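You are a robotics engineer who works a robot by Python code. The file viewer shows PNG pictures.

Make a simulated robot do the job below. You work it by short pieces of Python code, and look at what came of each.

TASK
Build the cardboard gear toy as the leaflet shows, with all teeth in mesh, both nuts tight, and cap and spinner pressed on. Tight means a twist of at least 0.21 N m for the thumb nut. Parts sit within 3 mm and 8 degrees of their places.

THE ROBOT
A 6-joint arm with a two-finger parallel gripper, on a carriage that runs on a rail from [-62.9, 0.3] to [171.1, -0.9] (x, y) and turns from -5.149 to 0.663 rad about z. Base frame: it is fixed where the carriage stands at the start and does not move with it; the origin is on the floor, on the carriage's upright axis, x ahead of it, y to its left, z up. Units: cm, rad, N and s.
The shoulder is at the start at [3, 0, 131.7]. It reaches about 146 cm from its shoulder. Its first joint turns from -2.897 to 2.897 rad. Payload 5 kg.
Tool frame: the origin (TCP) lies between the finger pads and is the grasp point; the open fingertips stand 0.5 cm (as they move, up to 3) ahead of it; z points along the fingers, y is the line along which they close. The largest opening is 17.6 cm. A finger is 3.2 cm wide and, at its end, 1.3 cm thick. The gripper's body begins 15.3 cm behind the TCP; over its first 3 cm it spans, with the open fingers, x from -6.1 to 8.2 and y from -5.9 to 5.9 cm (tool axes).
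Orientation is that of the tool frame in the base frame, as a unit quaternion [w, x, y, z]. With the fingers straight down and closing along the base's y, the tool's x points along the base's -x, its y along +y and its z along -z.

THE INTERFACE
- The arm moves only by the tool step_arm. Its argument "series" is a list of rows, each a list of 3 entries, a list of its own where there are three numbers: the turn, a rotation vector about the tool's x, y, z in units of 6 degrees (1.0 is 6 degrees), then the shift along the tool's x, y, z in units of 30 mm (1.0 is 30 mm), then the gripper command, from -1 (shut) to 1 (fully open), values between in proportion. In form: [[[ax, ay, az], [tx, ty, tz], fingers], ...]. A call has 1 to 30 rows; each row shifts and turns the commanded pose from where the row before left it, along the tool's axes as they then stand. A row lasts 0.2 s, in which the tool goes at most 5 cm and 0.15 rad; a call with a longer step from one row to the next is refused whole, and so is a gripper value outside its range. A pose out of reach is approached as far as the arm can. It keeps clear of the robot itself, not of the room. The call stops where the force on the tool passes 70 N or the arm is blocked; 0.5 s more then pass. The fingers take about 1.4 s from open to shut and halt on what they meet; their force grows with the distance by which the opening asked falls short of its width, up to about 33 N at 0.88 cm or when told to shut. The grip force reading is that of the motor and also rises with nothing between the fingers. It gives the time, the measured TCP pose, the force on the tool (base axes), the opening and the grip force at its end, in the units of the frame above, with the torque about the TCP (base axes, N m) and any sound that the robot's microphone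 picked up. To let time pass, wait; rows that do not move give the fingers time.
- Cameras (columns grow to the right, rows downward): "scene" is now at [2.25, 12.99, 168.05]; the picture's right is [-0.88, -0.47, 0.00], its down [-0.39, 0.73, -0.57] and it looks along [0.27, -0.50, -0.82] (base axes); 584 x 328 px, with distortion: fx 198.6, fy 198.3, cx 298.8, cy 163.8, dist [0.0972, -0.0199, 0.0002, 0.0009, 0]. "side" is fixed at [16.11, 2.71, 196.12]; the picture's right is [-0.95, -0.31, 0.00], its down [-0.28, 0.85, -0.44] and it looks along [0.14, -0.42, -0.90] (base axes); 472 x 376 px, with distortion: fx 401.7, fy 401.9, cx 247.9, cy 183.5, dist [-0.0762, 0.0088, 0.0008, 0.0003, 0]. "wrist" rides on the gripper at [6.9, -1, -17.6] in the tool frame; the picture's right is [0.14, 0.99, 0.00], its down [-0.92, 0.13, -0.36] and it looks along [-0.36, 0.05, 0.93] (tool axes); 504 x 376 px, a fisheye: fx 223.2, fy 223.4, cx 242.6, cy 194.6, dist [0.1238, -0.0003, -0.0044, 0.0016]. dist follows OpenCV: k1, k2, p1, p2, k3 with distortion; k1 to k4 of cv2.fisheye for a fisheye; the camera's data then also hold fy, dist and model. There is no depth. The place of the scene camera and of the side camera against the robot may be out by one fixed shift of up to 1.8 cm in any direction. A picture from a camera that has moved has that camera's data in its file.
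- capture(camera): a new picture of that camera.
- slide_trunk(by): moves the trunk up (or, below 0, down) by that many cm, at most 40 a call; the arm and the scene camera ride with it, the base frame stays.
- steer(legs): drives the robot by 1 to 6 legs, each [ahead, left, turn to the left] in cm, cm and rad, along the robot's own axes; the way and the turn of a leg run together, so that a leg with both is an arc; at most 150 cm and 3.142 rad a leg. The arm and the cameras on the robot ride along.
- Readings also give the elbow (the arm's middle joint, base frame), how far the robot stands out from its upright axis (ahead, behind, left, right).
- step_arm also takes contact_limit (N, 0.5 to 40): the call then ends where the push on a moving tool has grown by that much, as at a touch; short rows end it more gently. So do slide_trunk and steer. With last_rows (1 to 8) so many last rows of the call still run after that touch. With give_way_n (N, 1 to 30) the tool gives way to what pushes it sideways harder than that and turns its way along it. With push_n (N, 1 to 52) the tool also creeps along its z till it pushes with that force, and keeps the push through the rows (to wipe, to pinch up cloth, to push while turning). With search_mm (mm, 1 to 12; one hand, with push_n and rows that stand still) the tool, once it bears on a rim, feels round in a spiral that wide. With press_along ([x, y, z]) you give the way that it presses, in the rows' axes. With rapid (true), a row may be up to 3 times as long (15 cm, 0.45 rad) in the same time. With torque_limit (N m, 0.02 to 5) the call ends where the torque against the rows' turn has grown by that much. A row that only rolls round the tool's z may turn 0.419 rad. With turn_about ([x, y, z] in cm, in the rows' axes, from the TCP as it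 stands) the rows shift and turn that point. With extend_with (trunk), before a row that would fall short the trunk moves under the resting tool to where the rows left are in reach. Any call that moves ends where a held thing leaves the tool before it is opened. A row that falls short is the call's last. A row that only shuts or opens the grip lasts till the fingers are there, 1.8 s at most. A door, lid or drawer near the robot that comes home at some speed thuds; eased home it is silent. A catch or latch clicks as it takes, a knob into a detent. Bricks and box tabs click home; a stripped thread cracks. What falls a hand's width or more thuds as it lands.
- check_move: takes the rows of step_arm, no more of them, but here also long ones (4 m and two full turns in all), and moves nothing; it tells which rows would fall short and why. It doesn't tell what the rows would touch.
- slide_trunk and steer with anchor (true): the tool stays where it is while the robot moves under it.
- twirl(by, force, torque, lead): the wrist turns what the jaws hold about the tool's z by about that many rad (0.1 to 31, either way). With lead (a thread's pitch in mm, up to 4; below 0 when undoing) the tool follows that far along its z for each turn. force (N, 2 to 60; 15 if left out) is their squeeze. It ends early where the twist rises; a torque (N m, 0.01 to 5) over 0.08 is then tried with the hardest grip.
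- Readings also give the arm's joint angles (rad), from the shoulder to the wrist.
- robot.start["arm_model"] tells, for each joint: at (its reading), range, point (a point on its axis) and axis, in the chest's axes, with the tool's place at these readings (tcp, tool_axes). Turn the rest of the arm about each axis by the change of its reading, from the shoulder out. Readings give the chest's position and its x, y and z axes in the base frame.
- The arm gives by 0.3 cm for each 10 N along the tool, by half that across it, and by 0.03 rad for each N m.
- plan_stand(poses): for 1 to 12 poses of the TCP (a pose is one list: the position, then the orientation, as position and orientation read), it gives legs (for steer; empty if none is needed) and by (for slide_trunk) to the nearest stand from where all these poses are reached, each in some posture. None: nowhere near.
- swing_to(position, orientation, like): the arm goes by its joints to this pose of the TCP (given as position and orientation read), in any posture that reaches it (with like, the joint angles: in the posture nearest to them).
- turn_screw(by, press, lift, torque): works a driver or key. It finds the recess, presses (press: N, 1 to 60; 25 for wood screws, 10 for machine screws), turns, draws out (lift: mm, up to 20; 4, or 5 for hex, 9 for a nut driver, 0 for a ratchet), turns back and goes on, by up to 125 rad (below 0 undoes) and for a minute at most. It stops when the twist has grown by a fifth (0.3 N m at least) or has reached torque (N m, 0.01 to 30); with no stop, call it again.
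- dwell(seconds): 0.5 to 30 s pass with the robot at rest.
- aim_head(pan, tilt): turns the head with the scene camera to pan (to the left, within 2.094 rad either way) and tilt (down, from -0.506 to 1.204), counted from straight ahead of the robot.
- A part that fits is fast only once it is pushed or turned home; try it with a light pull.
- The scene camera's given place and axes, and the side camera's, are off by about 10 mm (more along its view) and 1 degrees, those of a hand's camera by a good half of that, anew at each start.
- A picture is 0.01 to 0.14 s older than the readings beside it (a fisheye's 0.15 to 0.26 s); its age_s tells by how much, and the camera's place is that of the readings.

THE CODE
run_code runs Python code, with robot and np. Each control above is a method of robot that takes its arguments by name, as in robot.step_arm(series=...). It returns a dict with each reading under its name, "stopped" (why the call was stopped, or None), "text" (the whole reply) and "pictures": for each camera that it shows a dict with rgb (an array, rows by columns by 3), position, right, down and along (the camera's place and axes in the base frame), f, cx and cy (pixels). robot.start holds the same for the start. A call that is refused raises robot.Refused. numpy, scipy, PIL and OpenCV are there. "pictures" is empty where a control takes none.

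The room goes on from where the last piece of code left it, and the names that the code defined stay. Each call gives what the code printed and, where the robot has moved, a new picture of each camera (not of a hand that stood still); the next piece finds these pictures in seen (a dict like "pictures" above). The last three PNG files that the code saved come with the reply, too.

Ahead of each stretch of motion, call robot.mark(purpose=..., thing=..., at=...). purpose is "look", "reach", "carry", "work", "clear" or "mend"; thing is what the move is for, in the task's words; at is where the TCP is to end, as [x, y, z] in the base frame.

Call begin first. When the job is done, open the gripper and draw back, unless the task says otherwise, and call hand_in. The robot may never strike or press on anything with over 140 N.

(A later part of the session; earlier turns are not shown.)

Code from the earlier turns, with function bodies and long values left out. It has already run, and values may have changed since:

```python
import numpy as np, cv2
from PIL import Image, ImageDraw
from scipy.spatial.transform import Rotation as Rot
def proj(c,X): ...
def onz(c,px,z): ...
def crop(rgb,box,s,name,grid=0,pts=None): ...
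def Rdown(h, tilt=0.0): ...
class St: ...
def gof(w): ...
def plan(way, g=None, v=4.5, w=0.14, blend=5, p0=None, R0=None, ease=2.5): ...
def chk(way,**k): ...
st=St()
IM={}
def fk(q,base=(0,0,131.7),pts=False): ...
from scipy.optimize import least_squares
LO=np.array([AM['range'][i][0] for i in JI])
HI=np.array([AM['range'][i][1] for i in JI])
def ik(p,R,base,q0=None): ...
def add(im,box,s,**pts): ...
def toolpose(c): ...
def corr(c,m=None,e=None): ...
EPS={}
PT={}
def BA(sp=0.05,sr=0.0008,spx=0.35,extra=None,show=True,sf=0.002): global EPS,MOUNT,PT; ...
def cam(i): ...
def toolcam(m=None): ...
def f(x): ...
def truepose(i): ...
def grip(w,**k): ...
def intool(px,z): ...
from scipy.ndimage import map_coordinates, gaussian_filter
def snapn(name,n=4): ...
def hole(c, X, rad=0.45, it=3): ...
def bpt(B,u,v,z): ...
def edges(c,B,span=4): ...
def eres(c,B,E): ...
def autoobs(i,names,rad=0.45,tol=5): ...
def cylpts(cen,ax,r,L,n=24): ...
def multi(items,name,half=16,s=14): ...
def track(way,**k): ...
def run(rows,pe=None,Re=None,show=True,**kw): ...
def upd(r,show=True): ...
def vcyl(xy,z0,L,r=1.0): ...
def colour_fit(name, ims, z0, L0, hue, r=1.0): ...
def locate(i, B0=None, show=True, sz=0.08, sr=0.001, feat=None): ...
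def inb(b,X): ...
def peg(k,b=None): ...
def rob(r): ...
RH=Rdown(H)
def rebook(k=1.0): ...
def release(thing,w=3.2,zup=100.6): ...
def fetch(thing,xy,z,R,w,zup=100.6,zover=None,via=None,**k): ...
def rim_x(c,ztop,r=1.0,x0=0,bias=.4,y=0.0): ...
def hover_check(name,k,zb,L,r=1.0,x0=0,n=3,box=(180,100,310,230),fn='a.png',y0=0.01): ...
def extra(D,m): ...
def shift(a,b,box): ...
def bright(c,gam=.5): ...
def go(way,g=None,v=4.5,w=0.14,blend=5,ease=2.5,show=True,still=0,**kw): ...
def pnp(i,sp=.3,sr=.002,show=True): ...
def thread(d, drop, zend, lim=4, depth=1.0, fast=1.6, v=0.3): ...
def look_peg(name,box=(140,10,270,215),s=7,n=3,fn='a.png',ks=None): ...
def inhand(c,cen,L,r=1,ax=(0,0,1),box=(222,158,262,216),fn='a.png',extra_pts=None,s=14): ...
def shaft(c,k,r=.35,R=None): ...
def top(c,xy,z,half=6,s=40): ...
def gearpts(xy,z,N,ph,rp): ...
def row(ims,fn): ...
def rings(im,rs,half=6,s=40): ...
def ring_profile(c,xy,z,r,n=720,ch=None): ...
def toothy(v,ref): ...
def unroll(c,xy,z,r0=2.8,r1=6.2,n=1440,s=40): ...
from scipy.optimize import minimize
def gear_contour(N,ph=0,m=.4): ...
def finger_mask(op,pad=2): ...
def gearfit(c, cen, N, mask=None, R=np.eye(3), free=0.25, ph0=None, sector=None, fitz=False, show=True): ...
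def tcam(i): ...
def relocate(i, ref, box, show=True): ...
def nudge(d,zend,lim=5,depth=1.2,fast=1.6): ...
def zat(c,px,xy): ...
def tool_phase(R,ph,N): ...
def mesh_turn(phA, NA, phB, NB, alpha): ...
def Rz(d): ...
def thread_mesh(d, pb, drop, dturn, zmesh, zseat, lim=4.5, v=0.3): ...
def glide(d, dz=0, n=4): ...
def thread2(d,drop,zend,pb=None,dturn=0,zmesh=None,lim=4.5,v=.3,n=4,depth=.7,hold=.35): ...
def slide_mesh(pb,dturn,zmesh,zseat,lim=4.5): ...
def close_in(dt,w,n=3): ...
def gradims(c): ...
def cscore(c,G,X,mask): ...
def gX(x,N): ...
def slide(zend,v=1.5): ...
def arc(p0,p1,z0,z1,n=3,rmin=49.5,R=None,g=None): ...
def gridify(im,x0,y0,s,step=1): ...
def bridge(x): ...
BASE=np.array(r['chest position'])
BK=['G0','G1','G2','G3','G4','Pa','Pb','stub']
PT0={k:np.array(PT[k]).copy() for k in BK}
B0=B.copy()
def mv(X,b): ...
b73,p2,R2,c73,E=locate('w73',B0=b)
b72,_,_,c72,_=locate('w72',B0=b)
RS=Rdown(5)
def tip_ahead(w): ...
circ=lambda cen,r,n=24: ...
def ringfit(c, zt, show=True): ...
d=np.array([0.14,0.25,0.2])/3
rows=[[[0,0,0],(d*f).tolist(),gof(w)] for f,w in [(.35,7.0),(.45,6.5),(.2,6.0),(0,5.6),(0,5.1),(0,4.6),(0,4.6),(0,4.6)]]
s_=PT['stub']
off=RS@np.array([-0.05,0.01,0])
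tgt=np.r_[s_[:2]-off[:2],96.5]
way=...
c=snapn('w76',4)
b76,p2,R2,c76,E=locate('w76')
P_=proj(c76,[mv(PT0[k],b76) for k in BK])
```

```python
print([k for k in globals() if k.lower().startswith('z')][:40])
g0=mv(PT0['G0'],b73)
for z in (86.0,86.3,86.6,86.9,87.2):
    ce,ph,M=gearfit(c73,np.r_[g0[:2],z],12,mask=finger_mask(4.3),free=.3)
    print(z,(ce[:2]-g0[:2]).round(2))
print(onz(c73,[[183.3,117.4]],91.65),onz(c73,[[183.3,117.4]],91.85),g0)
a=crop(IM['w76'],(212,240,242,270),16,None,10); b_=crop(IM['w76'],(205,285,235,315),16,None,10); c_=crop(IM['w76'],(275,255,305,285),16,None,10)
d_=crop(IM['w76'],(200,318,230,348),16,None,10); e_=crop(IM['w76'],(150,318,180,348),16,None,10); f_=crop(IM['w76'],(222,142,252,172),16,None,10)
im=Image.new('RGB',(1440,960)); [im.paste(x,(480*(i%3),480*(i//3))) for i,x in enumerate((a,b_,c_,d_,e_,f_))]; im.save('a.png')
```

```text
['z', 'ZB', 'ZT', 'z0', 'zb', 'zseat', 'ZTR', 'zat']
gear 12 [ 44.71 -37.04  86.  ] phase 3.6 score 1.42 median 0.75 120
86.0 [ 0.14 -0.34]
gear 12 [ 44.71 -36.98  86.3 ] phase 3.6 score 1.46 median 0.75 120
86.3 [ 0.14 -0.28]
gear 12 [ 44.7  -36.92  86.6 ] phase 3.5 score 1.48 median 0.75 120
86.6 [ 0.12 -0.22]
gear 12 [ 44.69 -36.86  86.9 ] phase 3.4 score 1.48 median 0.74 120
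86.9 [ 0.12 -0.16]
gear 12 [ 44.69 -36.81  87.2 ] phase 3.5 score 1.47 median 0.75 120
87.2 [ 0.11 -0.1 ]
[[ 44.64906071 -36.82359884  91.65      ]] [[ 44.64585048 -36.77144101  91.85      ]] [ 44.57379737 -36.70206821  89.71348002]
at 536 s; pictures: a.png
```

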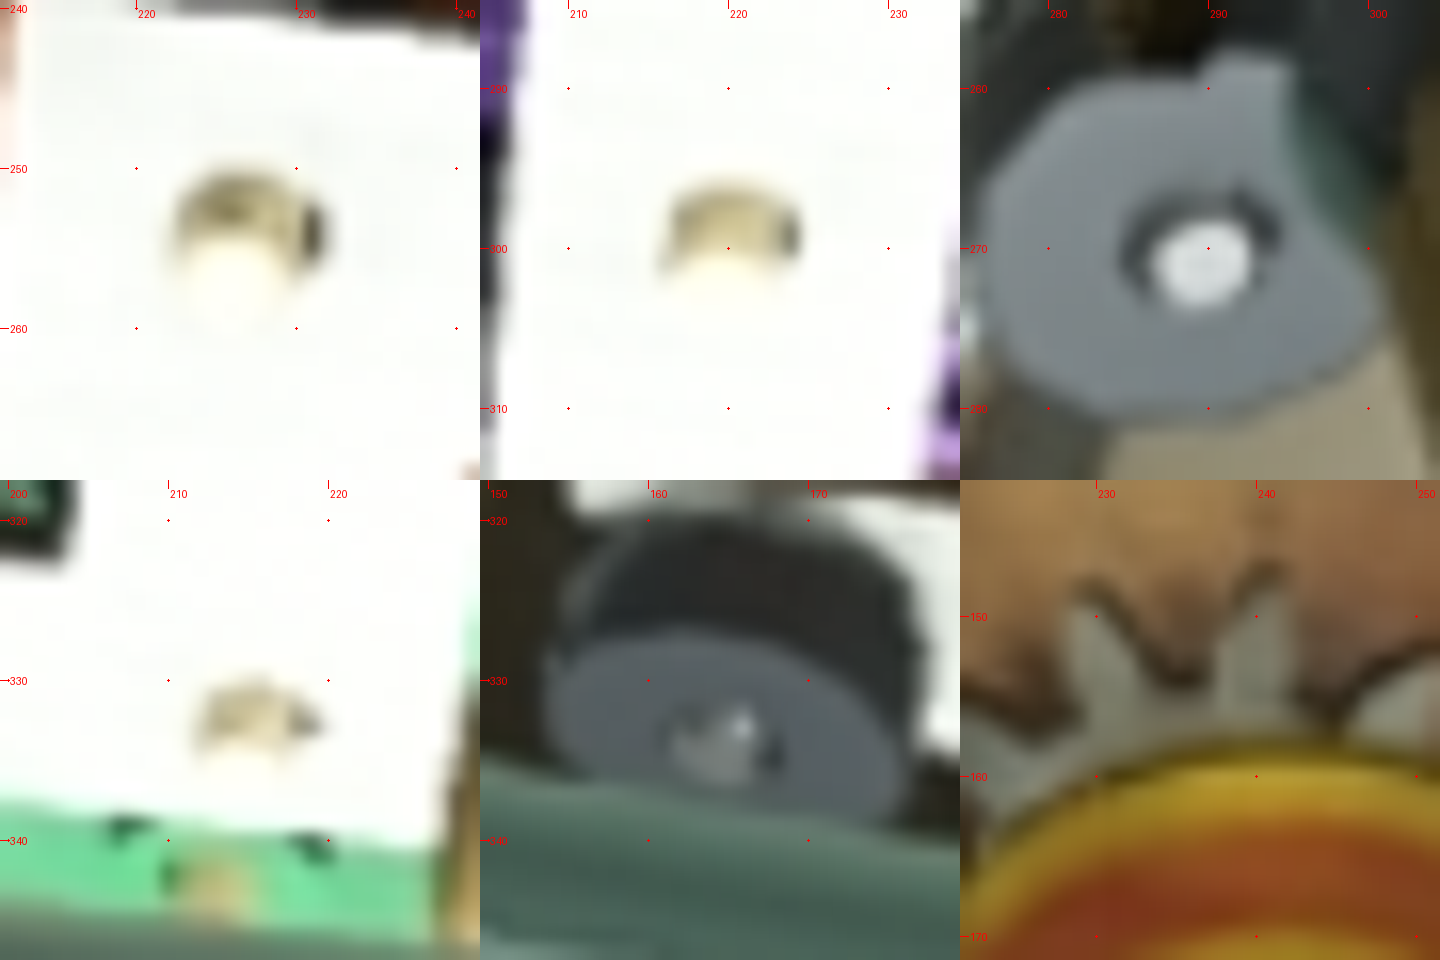

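```python
def discmask(zt,r,pad=2):
    m=np.zeros((376,504),np.uint8); X=np.r_[circ([-.05,0.01,zt],r),circ([-.05,0.01,zt+.6],r)]
    cv2.fillConvexPoly(m,cv2.convexHull(proj(toolcam(),X).round().astype(np.int32)),1); return cv2.dilate(m,np.ones((2*pad+1,2*pad+1),np.uint8))>0
ZG=87.2
ce73,ph73,M=gearfit(c73,np.r_[g0[:2],ZG],12,mask=finger_mask(4.3),free=.3)
g76=mv(PT0['G0'],b76)
ce76,ph76,M76=gearfit(c76,np.r_[g76[:2]+[.08,-.1],ZG],12,mask=finger_mask(5.39)|discmask(1.88,2.7),free=.3,ph0=ph73)
b70,_,_,c70,_=locate('w70',B0=B0)
ce70,ph70,M70=gearfit(c70,np.r_[PT0['G0'][:2],ZG],12,mask=finger_mask(2.88),free=.3)
FO={'w76':dict(G1=(225.9,256.9),G2=(219.4,302.3),G3=(214.8,335.6),Pa=(289.6,270.9),Pb=(164.2,334.6),pg=proj(c76,[ce76])[0]),
'w73':dict(stub=(183.3,117.4),Pa=(241.5,186.9),G4=(202.7,309.9),G3=(193.6,286.2),pg=proj(c73,[ce73])[0]),
'w72':dict(G1=(305.4,172.7),G2=(297.6,104.3),G3=(286.8,31.7),Pa=(241.8,186.8),Pb=(359.6,22.3)),
'w70':dict(G2=(225.8,250.0),G3=(253.1,284.6),stub=(169.9,151.2),pg=proj(c70,[ce70])[0])}
BB={'w76':b76,'w73':b73,'w72':b72,'w70':b70}
PB={k:inb(B0,PT0[k]) for k in BK if k!='G0'}; PB['pg']=inb(B0,np.r_[PT0['G0'][:2],ZG]); PB['stub'][2]=91.8
def miniBA(FO,BB,PB,show=True,sp=.05):
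    ims=list(FO); ks=list(PB)
    def un(x):
        e=x[:6*len(ims)].reshape(-1,6); X={k:PB[k]+x[6*len(ims):].reshape(-1,3)[j] for j,k in enumerate(ks)}
        out={}
        for j,i in enumerate(ims):
            b=BB[i].copy(); b[:3]+=e[j,:3]; out[i]=(corr(IM[i],None,np.r_[0,0,e[j,3],e[j,4],e[j,5],0]),b,e[j])
        return out,X
    def f(x,raw=False):
        o,X=un(x); res=[];rw={}
        for i in ims:
            c,b,e=o[i]
            for k,v in FO[i].items():
                d=proj(c,bpt(b,*X[k]))[0]-np.array(v); res.append(d/.3); rw[i,k]=d.round(1).tolist()
            res.append(e/[.2,.2,.006,.08,.0012,.0012])
        res.append(x[6*len(ims):]/sp)
        return rw if raw else np.concatenate(res)
    s=least_squares(f,np.zeros(6*len(ims)+3*len(ks)),loss='soft_l1',f_scale=2); o,X=un(s.x)
    if show: print(f(s.x,True)); print({k:v.round(2).tolist() for k,v in X.items()})
    R_={}
    for i in ims:
        c,b,e=o[i]; p,R=toolpose(IM[i]); p=p+[0,0,e[3]]; R=Rot.from_rotvec([e[4],e[5],0]).as_matrix()@R
        R_[i]=(p,R,b,c)
        if show: print(i,e.round(3))
    return R_,X
RB,XB=miniBA(FO,BB,PB)
p,R,b,cc=RB['w76']
for k in('stub','pg'): print(k,'tool',(R.T@(bpt(b,*XB[k])-p)).round(3))
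crop(IM['w76'],(205,135,275,180),14,'a.png',10,pts=M76)
```

```text
gear 12 [ 44.69 -36.81  87.2 ] phase 3.5 score 1.47 median 0.75 120
gear 12 [ 44.74 -36.92  87.2 ] phase 3.0 score 1.55 median 0.90 33
w70 [0, 39, 41, 38] B [ 58.27 -36.23] 0.1145 dz 0.04 [-0.  0.] mad 0.06
gear 12 [ 45.02 -37.77  87.2 ] phase 5.5 score 1.35 median 0.76 115
{('w76', 'G1'): [-0.1, 0.0], ('w76', 'G2'): [0.0, -0.1], ('w76', 'G3'): [0.0, -0.1], ('w76', 'Pa'): [-0.1, -0.2], ('w76', 'Pb'): [-0.1, 0.3], ('w76', 'pg'): [0.2, 0.1], ('w73', 'stub'): [-0.1, 0.0], ('w73', 'Pa'): [0.2, 0.1], ('w73', 'G4'): [0.1, -0.0], ('w73', 'G3'): [-0.2, -0.2], ('w73', 'pg'): [-0.1, 0.0], ('w72', 'G1'): [-0.1, 0.0], ('w72', 'G2'): [0.1, 0.1], ('w72', 'G3'): [-0.1, -0.3], ('w72', 'Pa'): [0.1, -0.0], ('w72', 'Pb'): [-0.1, 0.2], ('w70', 'G2'): [0.1, 0.1], ('w70', 'G3'): [-0.0, 0.0], ('w70', 'stub'): [0.1, -0.0], ('w70', 'pg'): [-0.2, -0.1]}
{'G1': [-7.07, 0.04, 95.71], 'G2': [-0.64, 0.06, 95.71], 'G3': [5.73, 0.07, 95.73], 'G4': [13.04, -0.01, 92.99], 'Pa': [-7.05, 6.26, 96.74], 'Pb': [5.77, -6.21, 96.69], 'stub': [-13.5, 0.07, 91.8], 'pg': [-13.46, 0.05, 87.19]}
w76 [ 0.09  -0.121 -0.    -0.026 -0.    -0.   ]
w73 [ 0.093 -0.1   -0.    -0.017 -0.     0.   ]
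w72 [-0.019 -0.039 -0.    -0.058  0.     0.   ]
w70 [ 0.098 -0.057  0.001  0.034 -0.     0.   ]
stub tool [-0.342 -0.529  4.272]
pg tool [-0.382 -0.562  8.883]
at 536 s; pictures: a.png
```

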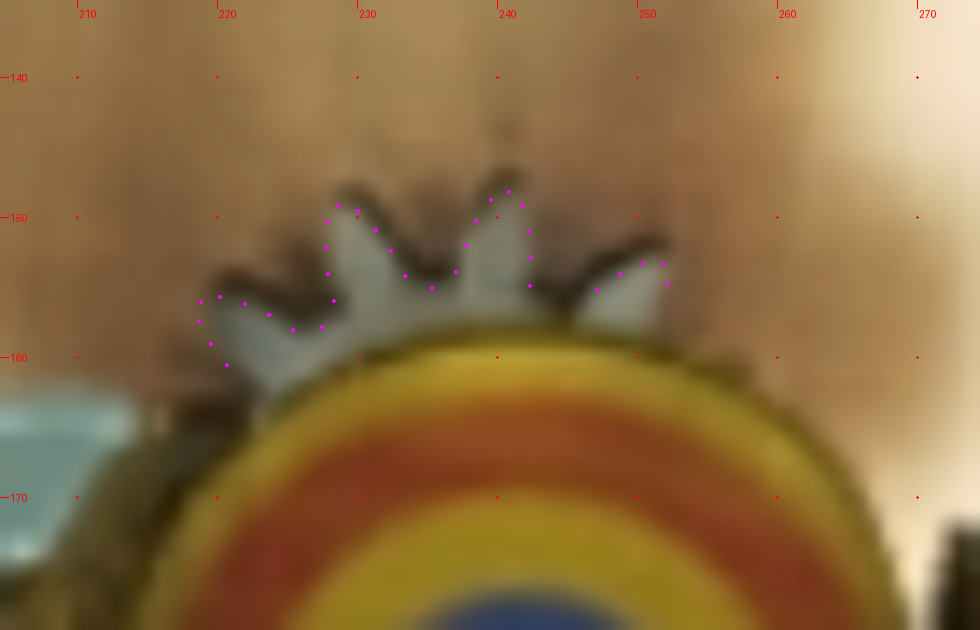

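```python
robot.mark(purpose='carry',thing='spinner',at=[44.72,-36.9,95.0])
d=np.array([-0.29*.9,-0.54*.9,0.25])/3
rows=[[[0,0,0],(d*f).tolist(),st.g] for f in (.15,.35,.35,.15,0,0,0)]
r=run(rows)
c=snapn('w77',4)
def follow(new,ref,ks,hw=6):
    # track features of picture ref into picture new by local template matching about the predicted place
    out={}
    A=IM[ref]['rgb'].astype(np.float32); Bm=IM[new]['rgb'].astype(np.float32)
    p,R,b,cr=RB[ref]; cn=corr(IM[new])
    for k in ks:
        X=bpt(b,*XB[k]); pr=np.array(FO[ref][k],float); pn=proj(cn,X)[0]+(pr-proj(corr(IM[ref]),X)[0])
        yy,xx=np.mgrid[-hw:hw+1,-hw:hw+1]
        T=np.stack([map_coordinates(A[...,j],[yy+pr[1],xx+pr[0]],order=1) for j in range(3)]); T=(T-T.mean())/T.std()
        def f(d):
            Q=np.stack([map_coordinates(Bm[...,j],[yy+pn[1]+d[1],xx+pn[0]+d[0]],order=1) for j in range(3)]); Q=(Q-Q.mean())/Q.std(); return ((Q-T)**2).mean()
        g=min((f((a,b_)),a,b_) for a in np.arange(-3,3.1,.5) for b_ in np.arange(-3,3.1,.5))
        s=minimize(f,g[1:],method='Nelder-Mead',options=dict(initial_simplex=np.array(g[1:])+np.array([[0,0],[.3,0],[0,.3]])))
        out[k]=tuple((pn+s.x).round(2)); print(k,out[k],s.x.round(2),'%.3f'%s.fun)
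    return out
FO['w77']=follow('w77','w76',['G1','G2','G3','Pa','Pb'],5)
b77,_,_,c77,_=locate('w77'); BB['w77']=b77
g77=mv(PT0['G0'],b77)
ce,ph,M=gearfit(c77,np.r_[g77[:2]+[.08,-.1],ZG],12,mask=finger_mask(5.39)|discmask(1.88,2.7),free=.3,ph0=ph73); FO['w77']['pg']=proj(c77,[ce])[0]
RB,XB=miniBA(FO,BB,PB)
p,R,b,cc=RB['w77']
for k in('stub','pg'): print(k,'tool',(R.T@(bpt(b,*XB[k])-p)).round(3))
o=ringfit(c,1.88)
```

```text
t 537.0 p [44.66, -37.01, 95.91] h 5.3 z [-0.     0.002 -1.   ] F [0.4, -0.2, 0.3] T [-0.01, -0.04, 0.02] open 5.39 19.3
   > mean force: [0.34, 0.15, -0.08]
   err [-0.15  0.26 -0.34] [0.11 0.   0.27]
G1 (np.float64(232.31), np.float64(256.68)) [-0.6   1.29] 0.042
G2 (np.float64(225.19), np.float64(302.35)) [-0.28  1.  ] 0.016
G3 (np.float64(219.47), np.float64(336.19)) [-0.63  1.14] 0.070
Pa (np.float64(296.38), np.float64(270.91)) [-0.5   1.68] 0.323
Pb (np.float64(168.62), np.float64(335.35)) [-0.55  1.09] 0.182
w77 [1, 39, 19, 38] B [ 58.09 -35.75] 0.0833 dz -0.10 [-0. -0.] mad 0.17
gear 12 [ 44.78 -36.93  87.2 ] phase 3.5 score 1.69 median 0.98 37
{('w76', 'G1'): [-0.1, 0.0], ('w76', 'G2'): [0.1, -0.1], ('w76', 'G3'): [0.0, -0.1], ('w76', 'Pa'): [-0.1, -0.0], ('w76', 'Pb'): [-0.0, 0.2], ('w76', 'pg'): [0.2, 0.0], ('w73', 'stub'): [-0.1, -0.0], ('w73', 'Pa'): [0.2, 0.2], ('w73', 'G4'): [0.1, -0.0], ('w73', 'G3'): [-0.2, -0.2], ('w73', 'pg'): [-0.1, -0.1], ('w72', 'G1'): [-0.1, 0.0], ('w72', 'G2'): [0.1, 0.1], ('w72', 'G3'): [-0.0, -0.3], ('w72', 'Pa'): [0.1, -0.0], ('w72', 'Pb'): [-0.2, 0.2], ('w70', 'G2'): [0.1, 0.1], ('w70', 'G3'): [-0.0, 0.1], ('w70', 'stub'): [0.1, -0.0], ('w70', 'pg'): [-0.2, -0.2], ('w77', 'G1'): [0.0, 0.0], ('w77', 'G2'): [-0.2, 0.0], ('w77', 'G3'): [0.1, -0.2], ('w77', 'Pa'): [0.1, -0.3], ('w77', 'Pb'): [-0.1, 0.1], ('w77',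 'pg'): [0.0, 0.3]}
{'G1': [-7.07, 0.04, 95.71], 'G2': [-0.64, 0.06, 95.71], 'G3': [5.73, 0.07, 95.74], 'G4': [13.04, -0.01, 93.0], 'Pa': [-7.04, 6.26, 96.76], 'Pb': [5.77, -6.21, 96.69], 'stub': [-13.5, 0.07, 91.8], 'pg': [-13.47, 0.05, 87.17]}
w76 [ 0.093 -0.12  -0.    -0.012  0.    -0.   ]
w73 [ 0.091 -0.099  0.    -0.003 -0.     0.   ]
w72 [-0.021 -0.038 -0.    -0.06   0.     0.   ]
w70 [ 0.101 -0.06   0.001  0.046 -0.     0.   ]
w77 [ 0.158 -0.108 -0.001 -0.115 -0.    -0.   ]
stub tool [-0.132  0.105  4.167]
pg tool [-0.167  0.076  8.79 ]
[-0.057  0.013  1.068] 0.005 60
[-0.041  0.009  2.349] 0.012 60
at 537 s; pictures: scene, wrist, side
```

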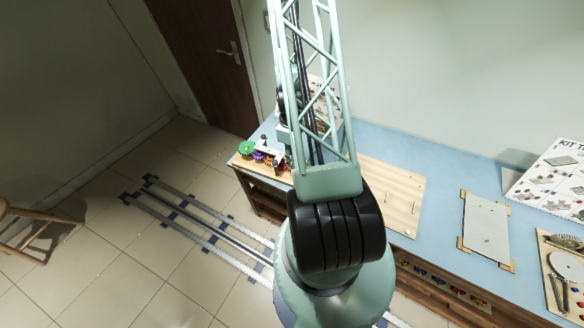

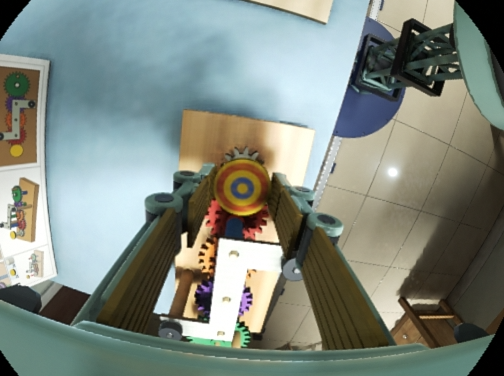

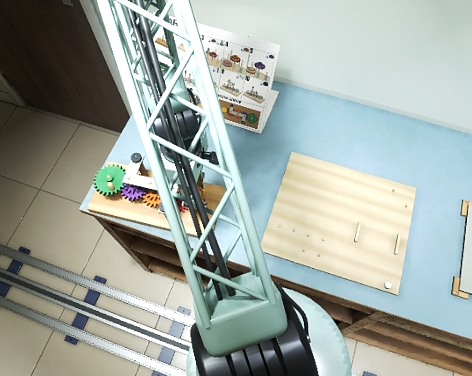

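```python
robot.mark(purpose='carry',thing='spinner',at=[44.72,-36.95,94.9])
G=gof(4.2)
rows=[[[0,0,0],(np.array(d)/3).tolist(),G] for d in [(-.02,.02,.1),(-.03,.03,.12),(-.01,.01,.12)]+[(0,0,.12)]*9]
r=run(rows,contact_limit=4)
c=snapn('w78',4); o=ringfit(c,1.88)
```

```text
t 539.8 p [44.79, -37.0, 94.66] h 5.3 z [-0.002  0.002 -1.   ] F [-1.2, 0.9, 0.7] T [0.08, 0.11, 0.0] open 5.39 32.0
   > heard: snap
   err [-0.08  0.21 -0.17] [0.11 0.12 0.27]
[-0.058  0.015  1.068] 0.005 60
[-0.041  0.007  2.347] 0.011 60
at 540 s; pictures: scene, wrist, side
```

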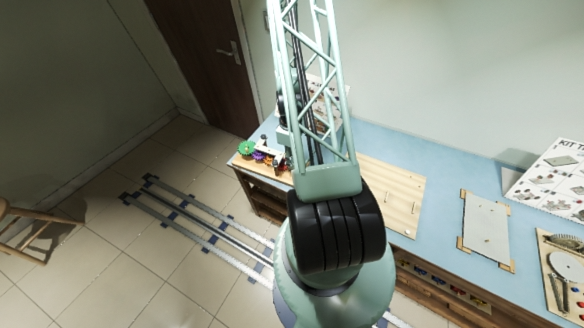

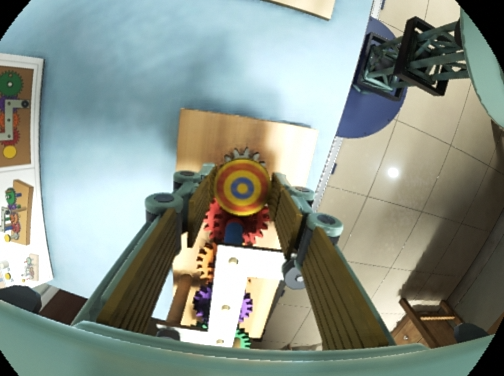

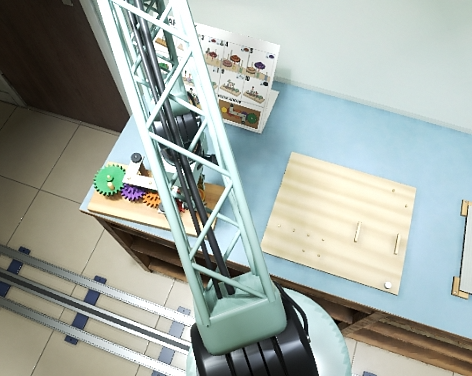

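```python
robot.mark(purpose='work',thing='spinner',at=[44.79,-37.0,94.6])
r=run([[[0,0,0],[0,0,0],G]]*6,push_n=14)
c=snapn('w79',4); o=ringfit(c,1.88)
FO['w79']=follow('w79','w77',['G1','G2','G3'],5)
```

```text
t 541.2 p [44.81, -36.97, 94.61] h 5.2 z [-0.004 -0.    -1.   ] F [-3.7, 0.0, 11.5] T [-0.04, 0.21, 0.01] open 5.39 32.0
   > mean force: [-2.3, 0.01, 12.8]
[-0.057  0.016  1.067] 0.006 60
[-0.043  0.007  2.349] 0.01 60
G1 (np.float64(231.3), np.float64(264.53)) [-0.24 -0.93] 0.033
G2 (np.float64(224.23), np.float64(311.62)) [-0.   -0.49] 0.022
G3 (np.float64(219.12), np.float64(343.52)) [ 0.63 -2.37] 0.819
at 541 s; pictures: scene, wrist, side
```

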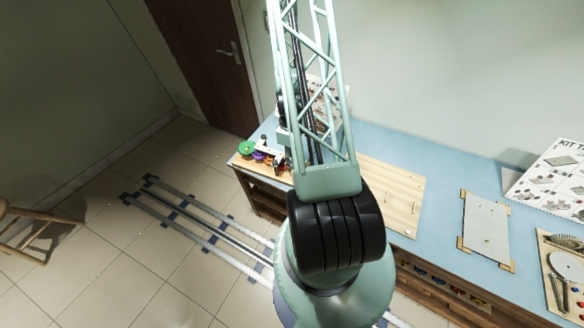

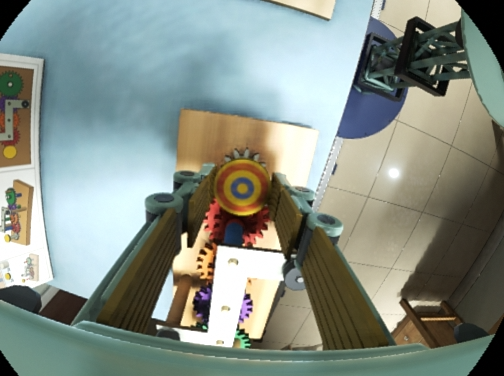

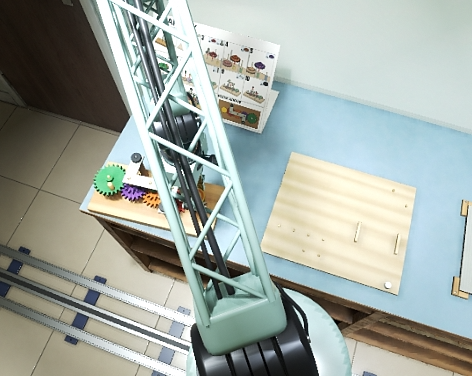

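```python
p,R,b,c73b=RB['w73']; G4=bpt(b,*XB['G4']); print('G4',G4)
for z in (94.4,94.7,95.0): 
    q=onz(c73b,[[219.2,307.3]],z)[0]; d=q-G4; print(z,q.round(2),np.hypot(*d[:2]).round(2),np.degrees(np.arctan2(d[1],d[0])).round(1))
crop(IM['w70'],(245,270,305,320),14,'a.png',10)
ims=[]
for k in ['w74','w75','w56','w50']:
    cc=cam(k) if k in EPS else corr(IM[k]); p_=proj(cc,[PT['cap']])[0]; p=p_.astype(int); print(k,p_.round(1))
    ims.append(crop(IM[k],(p[0]-17,p[1]-17,p[0]+18,p[1]+18),10,None,10,pts=proj(cc,np.r_[circ(np.r_[PT['cap'][:2],83.95],.9,12),circ(np.r_[PT['cap'][:2],82.72],.9,12)])))
im=Image.new('RGB',(1400,350)); [im.paste(x,(350*i,0)) for i,x in enumerate(ims)]; im.save('b.png')
cp_=np.array([-13.62,-31.93])
for h in(-42,-33,0): print(h,ik(np.r_[cp_,86.05],Rdown(h),BASE),ik(np.r_[cp_,91],Rdown(h),BASE))
print(LO,HI)
```

```text
G4 [ 71.08982719 -34.58691417  92.99662895]
94.4 [ 68.7  -32.05  94.4 ] 3.48 133.3
94.7 [ 68.37 -32.03  94.7 ] 3.73 136.8
95.0 [ 68.03 -32.01  95.  ] 4.0 139.8
w74 [427.6 183.6]
w75 [426.4 185. ]
w56 [377.5 150.1]
w50 [246.9 255. ]
-42 (array([ 2.32,  1.09,  2.5 , -0.  , -0.45, -1.58]), 0.0) (array([ 2.32,  0.99,  2.53, -0.  , -0.38, -1.58]), 0.0)
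-33 (array([ 2.32,  1.09,  2.5 , -0.  , -0.45, -1.74]), 0.0) (array([ 2.32,  0.99,  2.53, -0.  , -0.38, -1.74]), 0.0)
0 (array([ 2.32,  1.09,  2.5 , -0.  , -0.45, -2.32]), 0.0) (array([ 2.32,  0.99,  2.53, -0.  , -0.38, -2.32]), 0.0)
[-2.86234 -1.46608  0.03491 -2.86234 -2.00713 -3.00197] [2.86234 2.05949 2.56563 2.86234 2.00713 3.00197]
at 541 s; pictures: a.png, b.png
```

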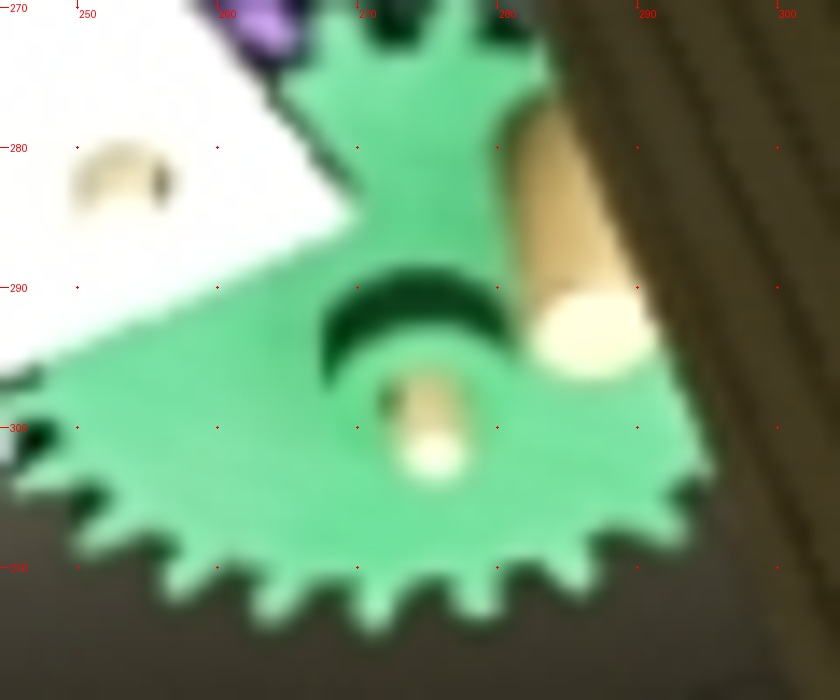

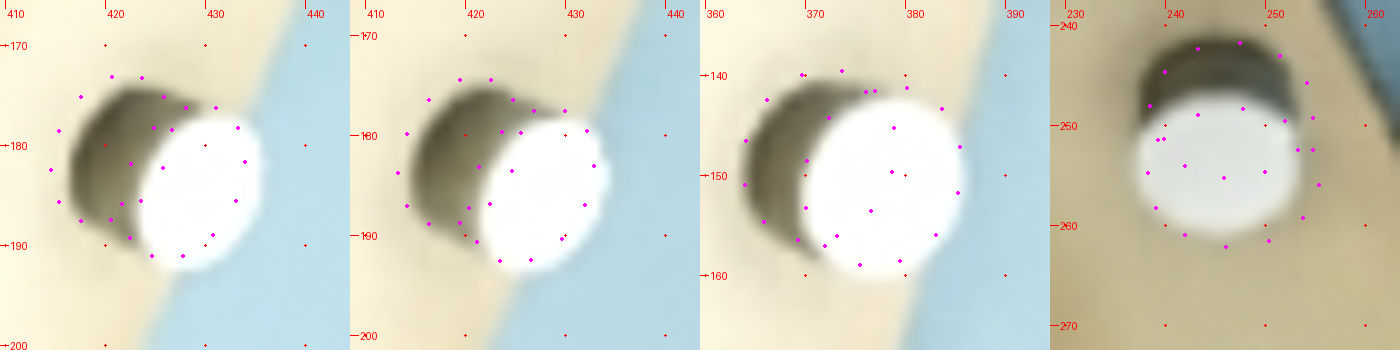

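```python
st.cp=st.p+[0.03,0,-0.3]
robot.mark(purpose='clear',thing='spinner',at=[44.8,-37.0,97.6])
rows=[[[0,0,0],[0,0,-.15/3],gof(5.0)],[[0,0,0],[0,0,-.1/3],gof(6.0)],[[0,0,0],[0,0,0],gof(6.7)],[[0,0,0],[0,0,0],gof(6.7)]]
r=run(rows)
c=snapn('w80',2); o=ringfit(c,1.88)
way=[(np.r_[st.cp[:2],97.9],None),(np.array([31,-47.5,98.]),Rdown(-5),gof(5.5)),(np.array([10,-51,95.]),Rdown(-18),gof(3.9)),(np.array([-7,-43,92.]),Rdown(-29)),(np.r_[cp_,90.3],RH),(np.r_[cp_,86.05],RH)]
chk(way,blend=[1.4,8,8,6,2.5],ease=3.5)
```

```text
t 542.1 p [44.77, -36.98, 94.37] h 5.3 z [-0.     0.004 -1.   ] F [0.5, 0.1, 0.2] T [0.04, 0.04, 0.04] open 6.67 0.0
   > mean force: [0.14, 0.22, 0.22]
   err [-0.07 -0.01 -0.19] [ 0.24 -0.22  0.11]
[-0.071  0.091  1.078] 0.005 60
[-0.058  0.079  2.367] 0.012 60
21 rows
every row is in reach
at 542 s; pictures: scene, wrist, side
```

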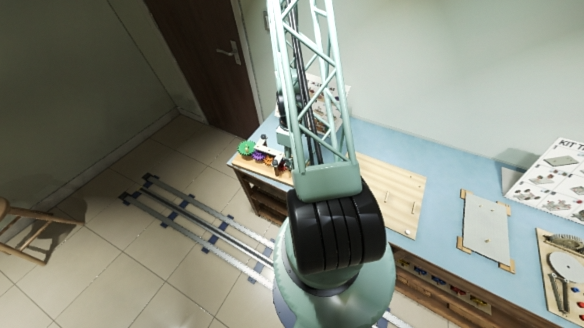

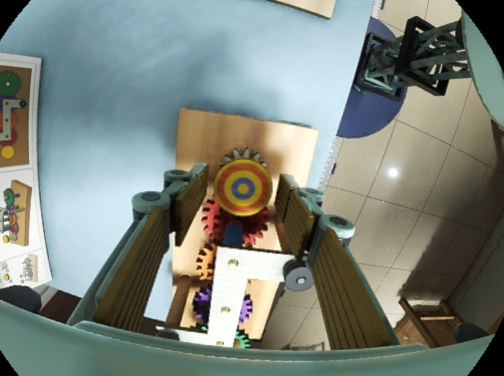

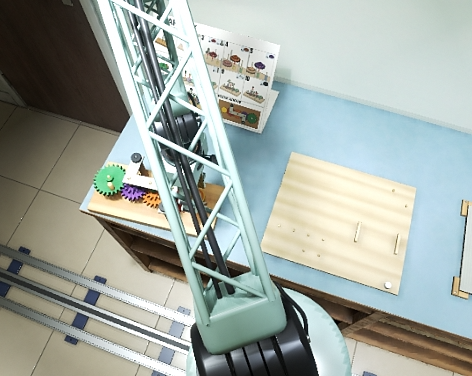

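```python
robot.mark(purpose='reach',thing='cap',at=[float(cp_[0]),float(cp_[1]),86.1])
r=go(way,blend=[1.4,8,8,6,2.5],ease=3.5,still=3)
c=snapn('w81',4)
crop(c,(205,150,280,215),14,'a.png',10,pts=proj(corr(c),np.r_[circ(np.r_[cp_,83.95],.85,12)]))
```

```text
t 547.0 p [-13.42, -31.93, 85.84] h -32.8 z [ 0.  0. -1.] F [-0.3, -0.1, -0.3] T [0.06, 0.01, 0.04] open 3.9 0.0
   > mean force: [-0.15, 0.19, 0.39]
   err [ 0.2  -0.   -0.21] [-0.    0.    0.23]
at 547 s; pictures: scene, wrist, side, a.png
```

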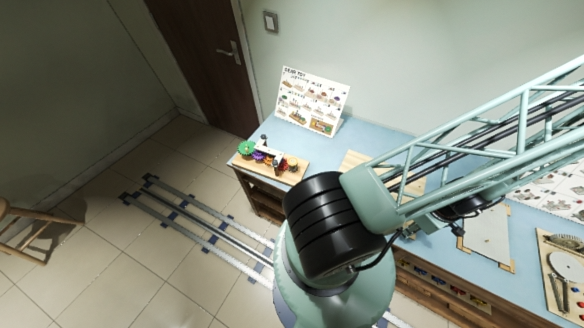

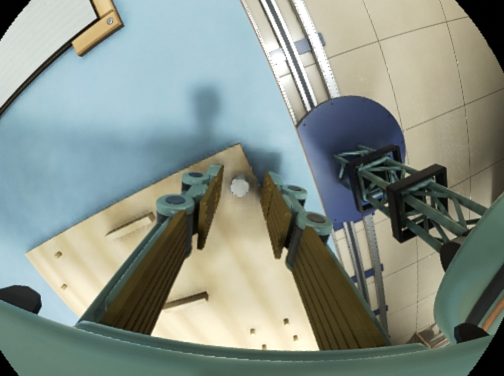

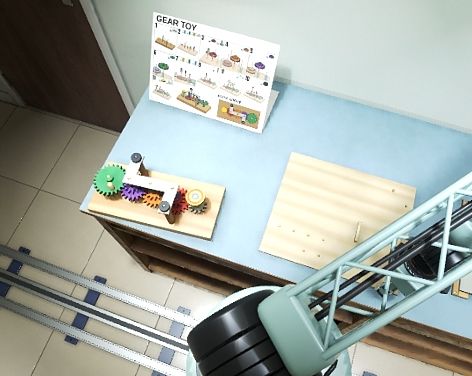

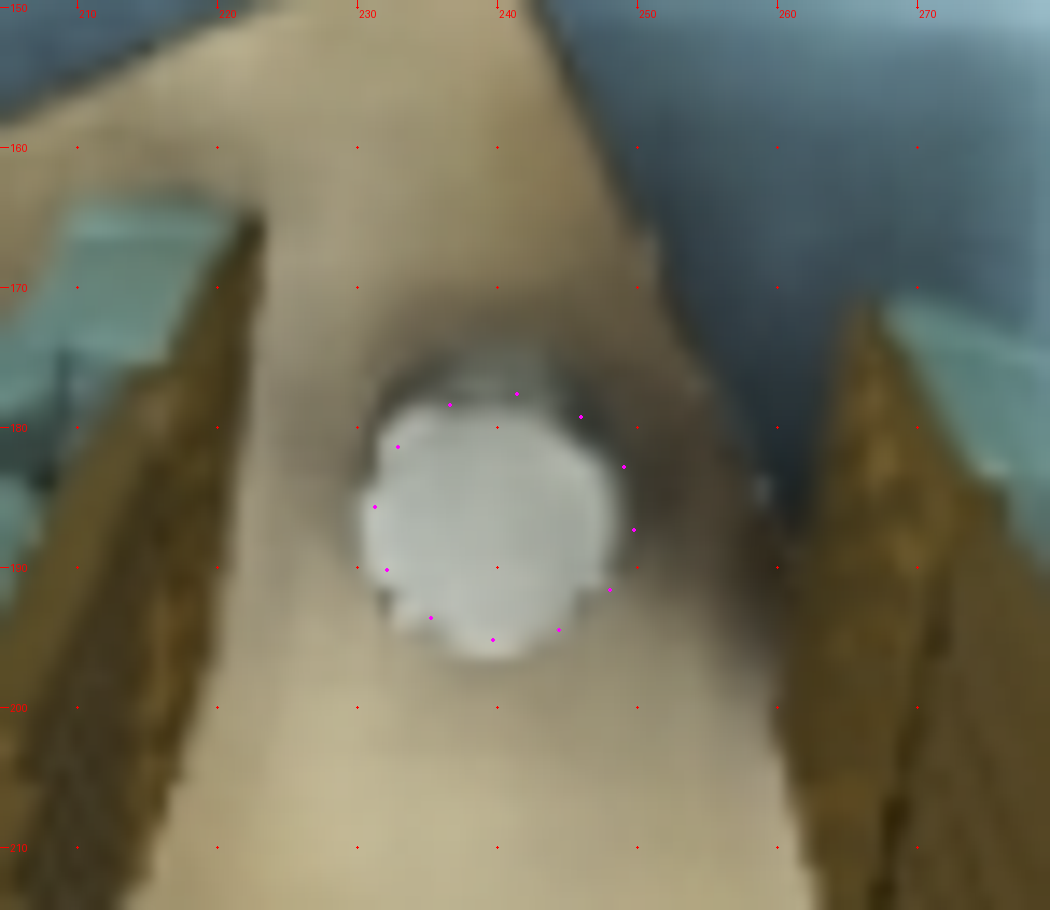

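```python
X=np.array(intool([239.4,187.5],1.88)).ravel(); print(X, intool([230.3,187],1.88), intool([248.6,187.5],1.88))
robot.mark(purpose='reach',thing='cap',at=[-13.55,-32.1,86.1])
d=np.array([X[0]*.85,X[1]*.85,-0.22])/3
rows=[[[0,0,0],(d*f).tolist(),gof(w)] for f,w in [(.35,3.5),(.45,3.0),(.2,2.5),(0,2.1),(0,1.5),(0,.7),(0,.7),(0,.7)]]
r=run(rows)
c=snapn('w82',4)
crop(c,(205,150,280,215),14,'a.png',10)
```

```text
[-0.04238992 -0.21948457  1.88      ] [-0.11251984 -1.04940841  1.88      ] [0.0774076  0.61294484 1.88      ]
t 549.7 p [-13.54, -32.1, 86.12] h -32.8 z [ 0.  0. -1.] F [0.0, -1.1, -0.5] T [-0.03, 0.02, -0.01] open 1.81 32.3
   > mean force: [-0.14, 0.18, -0.18]
   err [ 0.15  0.01 -0.15] [-0.    0.    0.23]
at 550 s; pictures: scene, wrist, side, a.png
```

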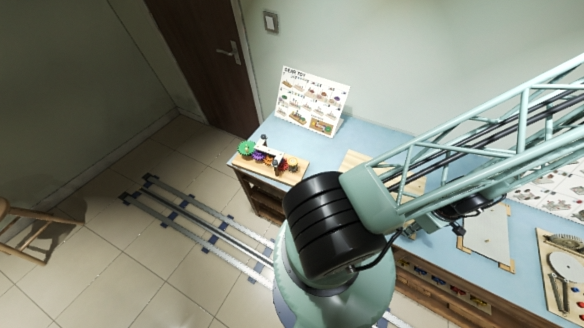

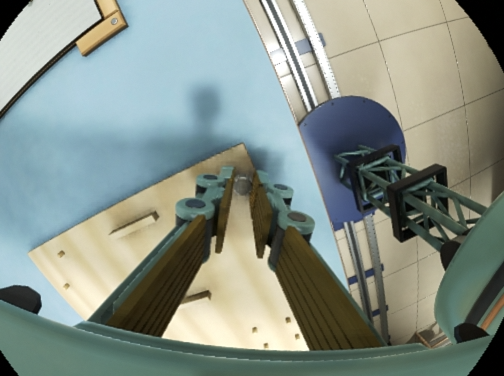

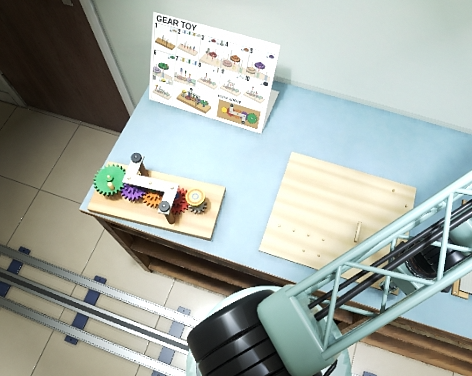

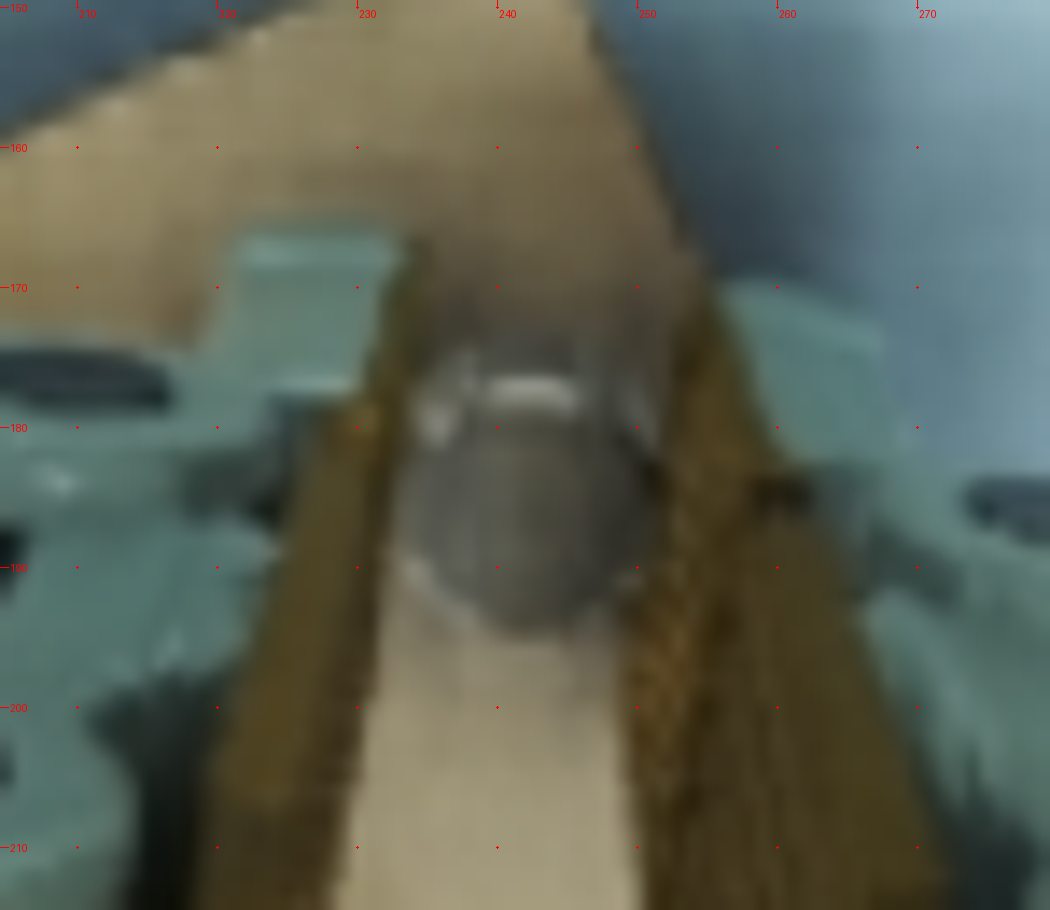

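```python
print(intool([241.8,186.3],2.15))
p,R,b,cc=RB['w77']; G4=bpt(b,*XB['G4']); print(G4)
tgt=np.r_[G4[:2]+[-0.1,0.05],97.5]
way=[(np.r_[st.cp[:2],90.5],None),(np.array([-5,-45,94.5]),RH),(np.array([16,-52,99.]),RH),(np.array([44,-45.5,102.2]),RH),(np.r_[tgt[:2],102.2],RH),(tgt,RH)]
kw=dict(blend=[2.5,6,8,8,3],ease=3.5)
rows,pe,Re=plan(way,**kw); print(len(rows))
rc=robot.check_move(series=plan(way,v=9,w=.28,ease=1,blend=kw['blend'])[0]); print(rc['text'])
if 'every row is in reach' in rc['text']:
    robot.mark(purpose='carry',thing='cap',at=[float(G4[0]),float(G4[1]),95.6])
    r=go(way,still=3,**kw)
    c=snapn('w83',4)
    b83,p2,R2,c83,E=locate('w83')
    P_=proj(c83,[bpt(b83,*XB[k]) for k in XB]); print(dict(zip(XB,P_.round(1).tolist())))
    crop(bright(c,.8),(120,20,340,260),4.5,'a.png',20,pts=P_)
```

```text
[ 0.01206698 -0.00614368  2.15      ]
[ 71.25160552 -34.79989845  92.99662895]
27
every row is in reach
t 555.8 p [71.19, -34.81, 97.46] h -33.0 z [ 0.003 -0.003 -1.   ] F [0.2, 0.0, 0.2] T [0.0, 0.05, 0.0] open 1.81 31.8
   > mean force: [-0.14, -0.24, -0.19]
   err [ 0.04 -0.06 -0.04] [-0.17 -0.19  0.01]
w83 [14, 0, 31, 49] B [ 58.19 -35.86] 0.0833 dz 0.01 [-0.  0.] mad 0.04
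{'G1': [123.8, -9.2], 'G2': [160.2, 49.7], 'G3': [199.9, 115.1], 'G4': [242.4, 178.4], 'Pa': [184.0, -58.9], 'Pb': [138.3, 155.5], 'stub': [115.0, -36.6], 'pg': [133.5, -16.7]}
at 556 s; pictures: scene, wrist, side, a.png
```

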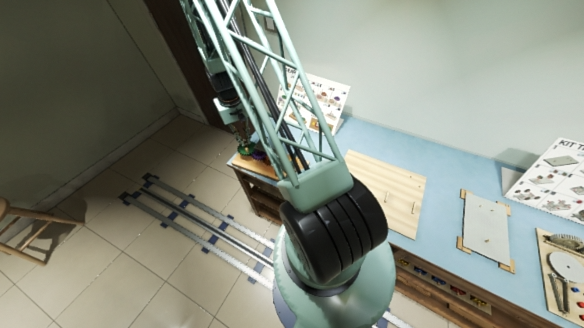

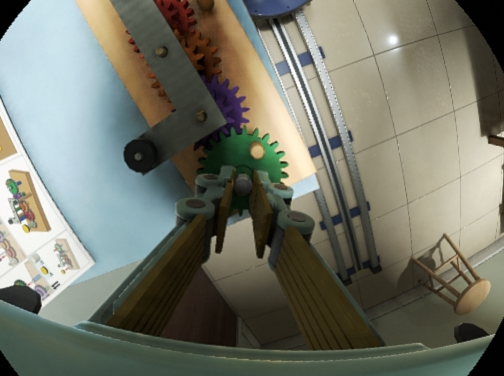

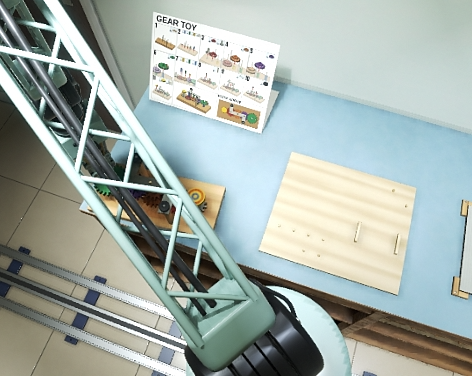

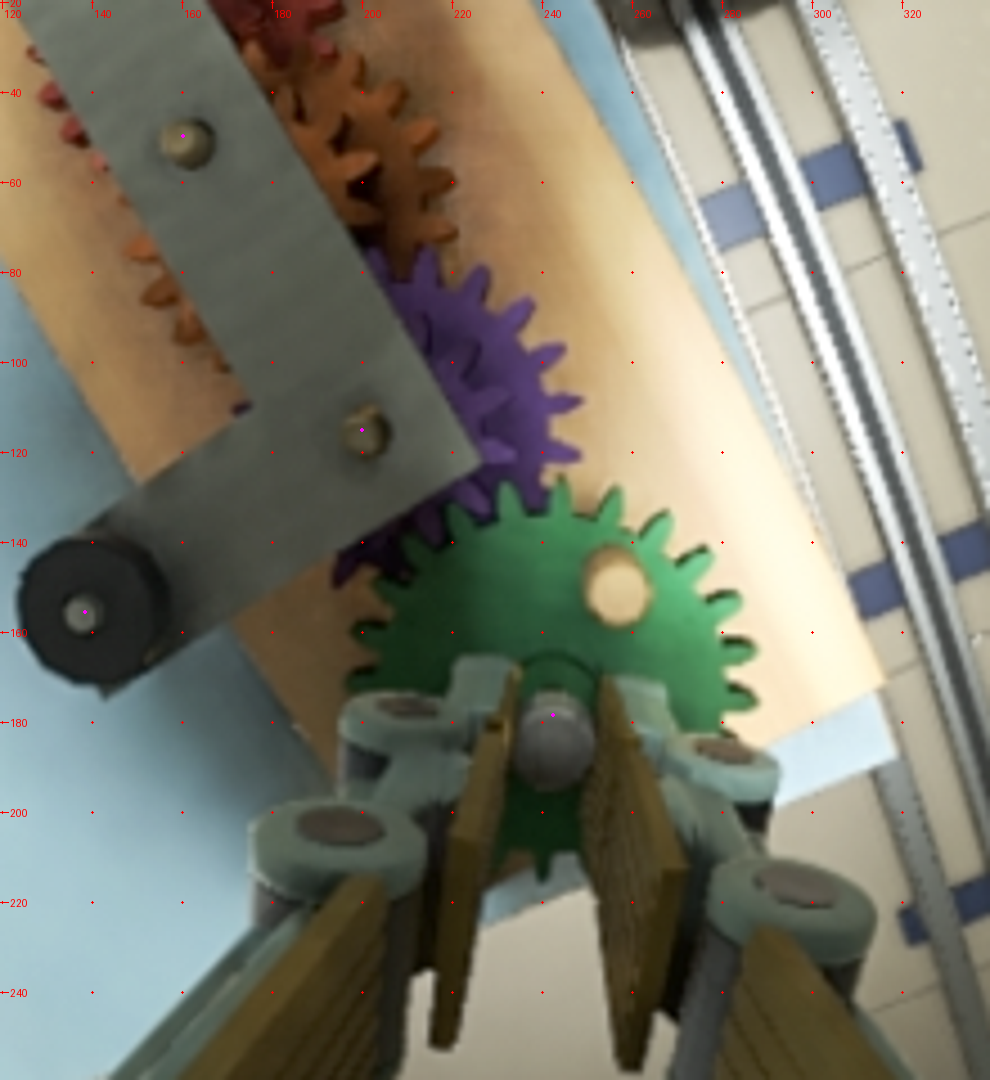

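```python
cb=bright(IM['w83'],.65)
a=crop(cb,(145,36,175,66),16,None,10,pts=P_); b_=crop(cb,(185,100,215,130),16,None,10,pts=P_); c_=crop(cb,(123,140,153,170),16,None,10,pts=P_)
im=Image.new('RGB',(1440,480)); [im.paste(x,(480*(i%3),480*(i//3))) for i,x in enumerate((a,b_,c_))]; im.save('a.png')
crop(cb,(220,155,265,205),20,'b.png',10)
g4=bpt(b83,*XB['G4']); p83,R83=p2,R2
for z in (90.9,91.2,91.5):
    ce,ph,M=gearfit(c83,np.r_[g4[:2],z],24,mask=finger_mask(1.81),free=.25)
    print((R83.T@(ce-p83)).round(2))
print('G4 by edges',(R83.T@(g4-p83)).round(2))
```

```text
gear 24 [ 71.15 -34.79  90.9 ] phase 3.0 score 1.67 median 0.81 123
[0.09 0.03 6.63]
gear 24 [ 71.12 -34.78  91.2 ] phase 3.1 score 1.60 median 0.81 121
[0.12 0.02 6.33]
gear 24 [ 71.   -34.78  91.5 ] phase 2.6 score 1.49 median 0.81 120
[ 0.22 -0.05  6.03]
G4 by edges [0.06 0.05 4.53]
at 556 s; pictures: a.png, b.png
```

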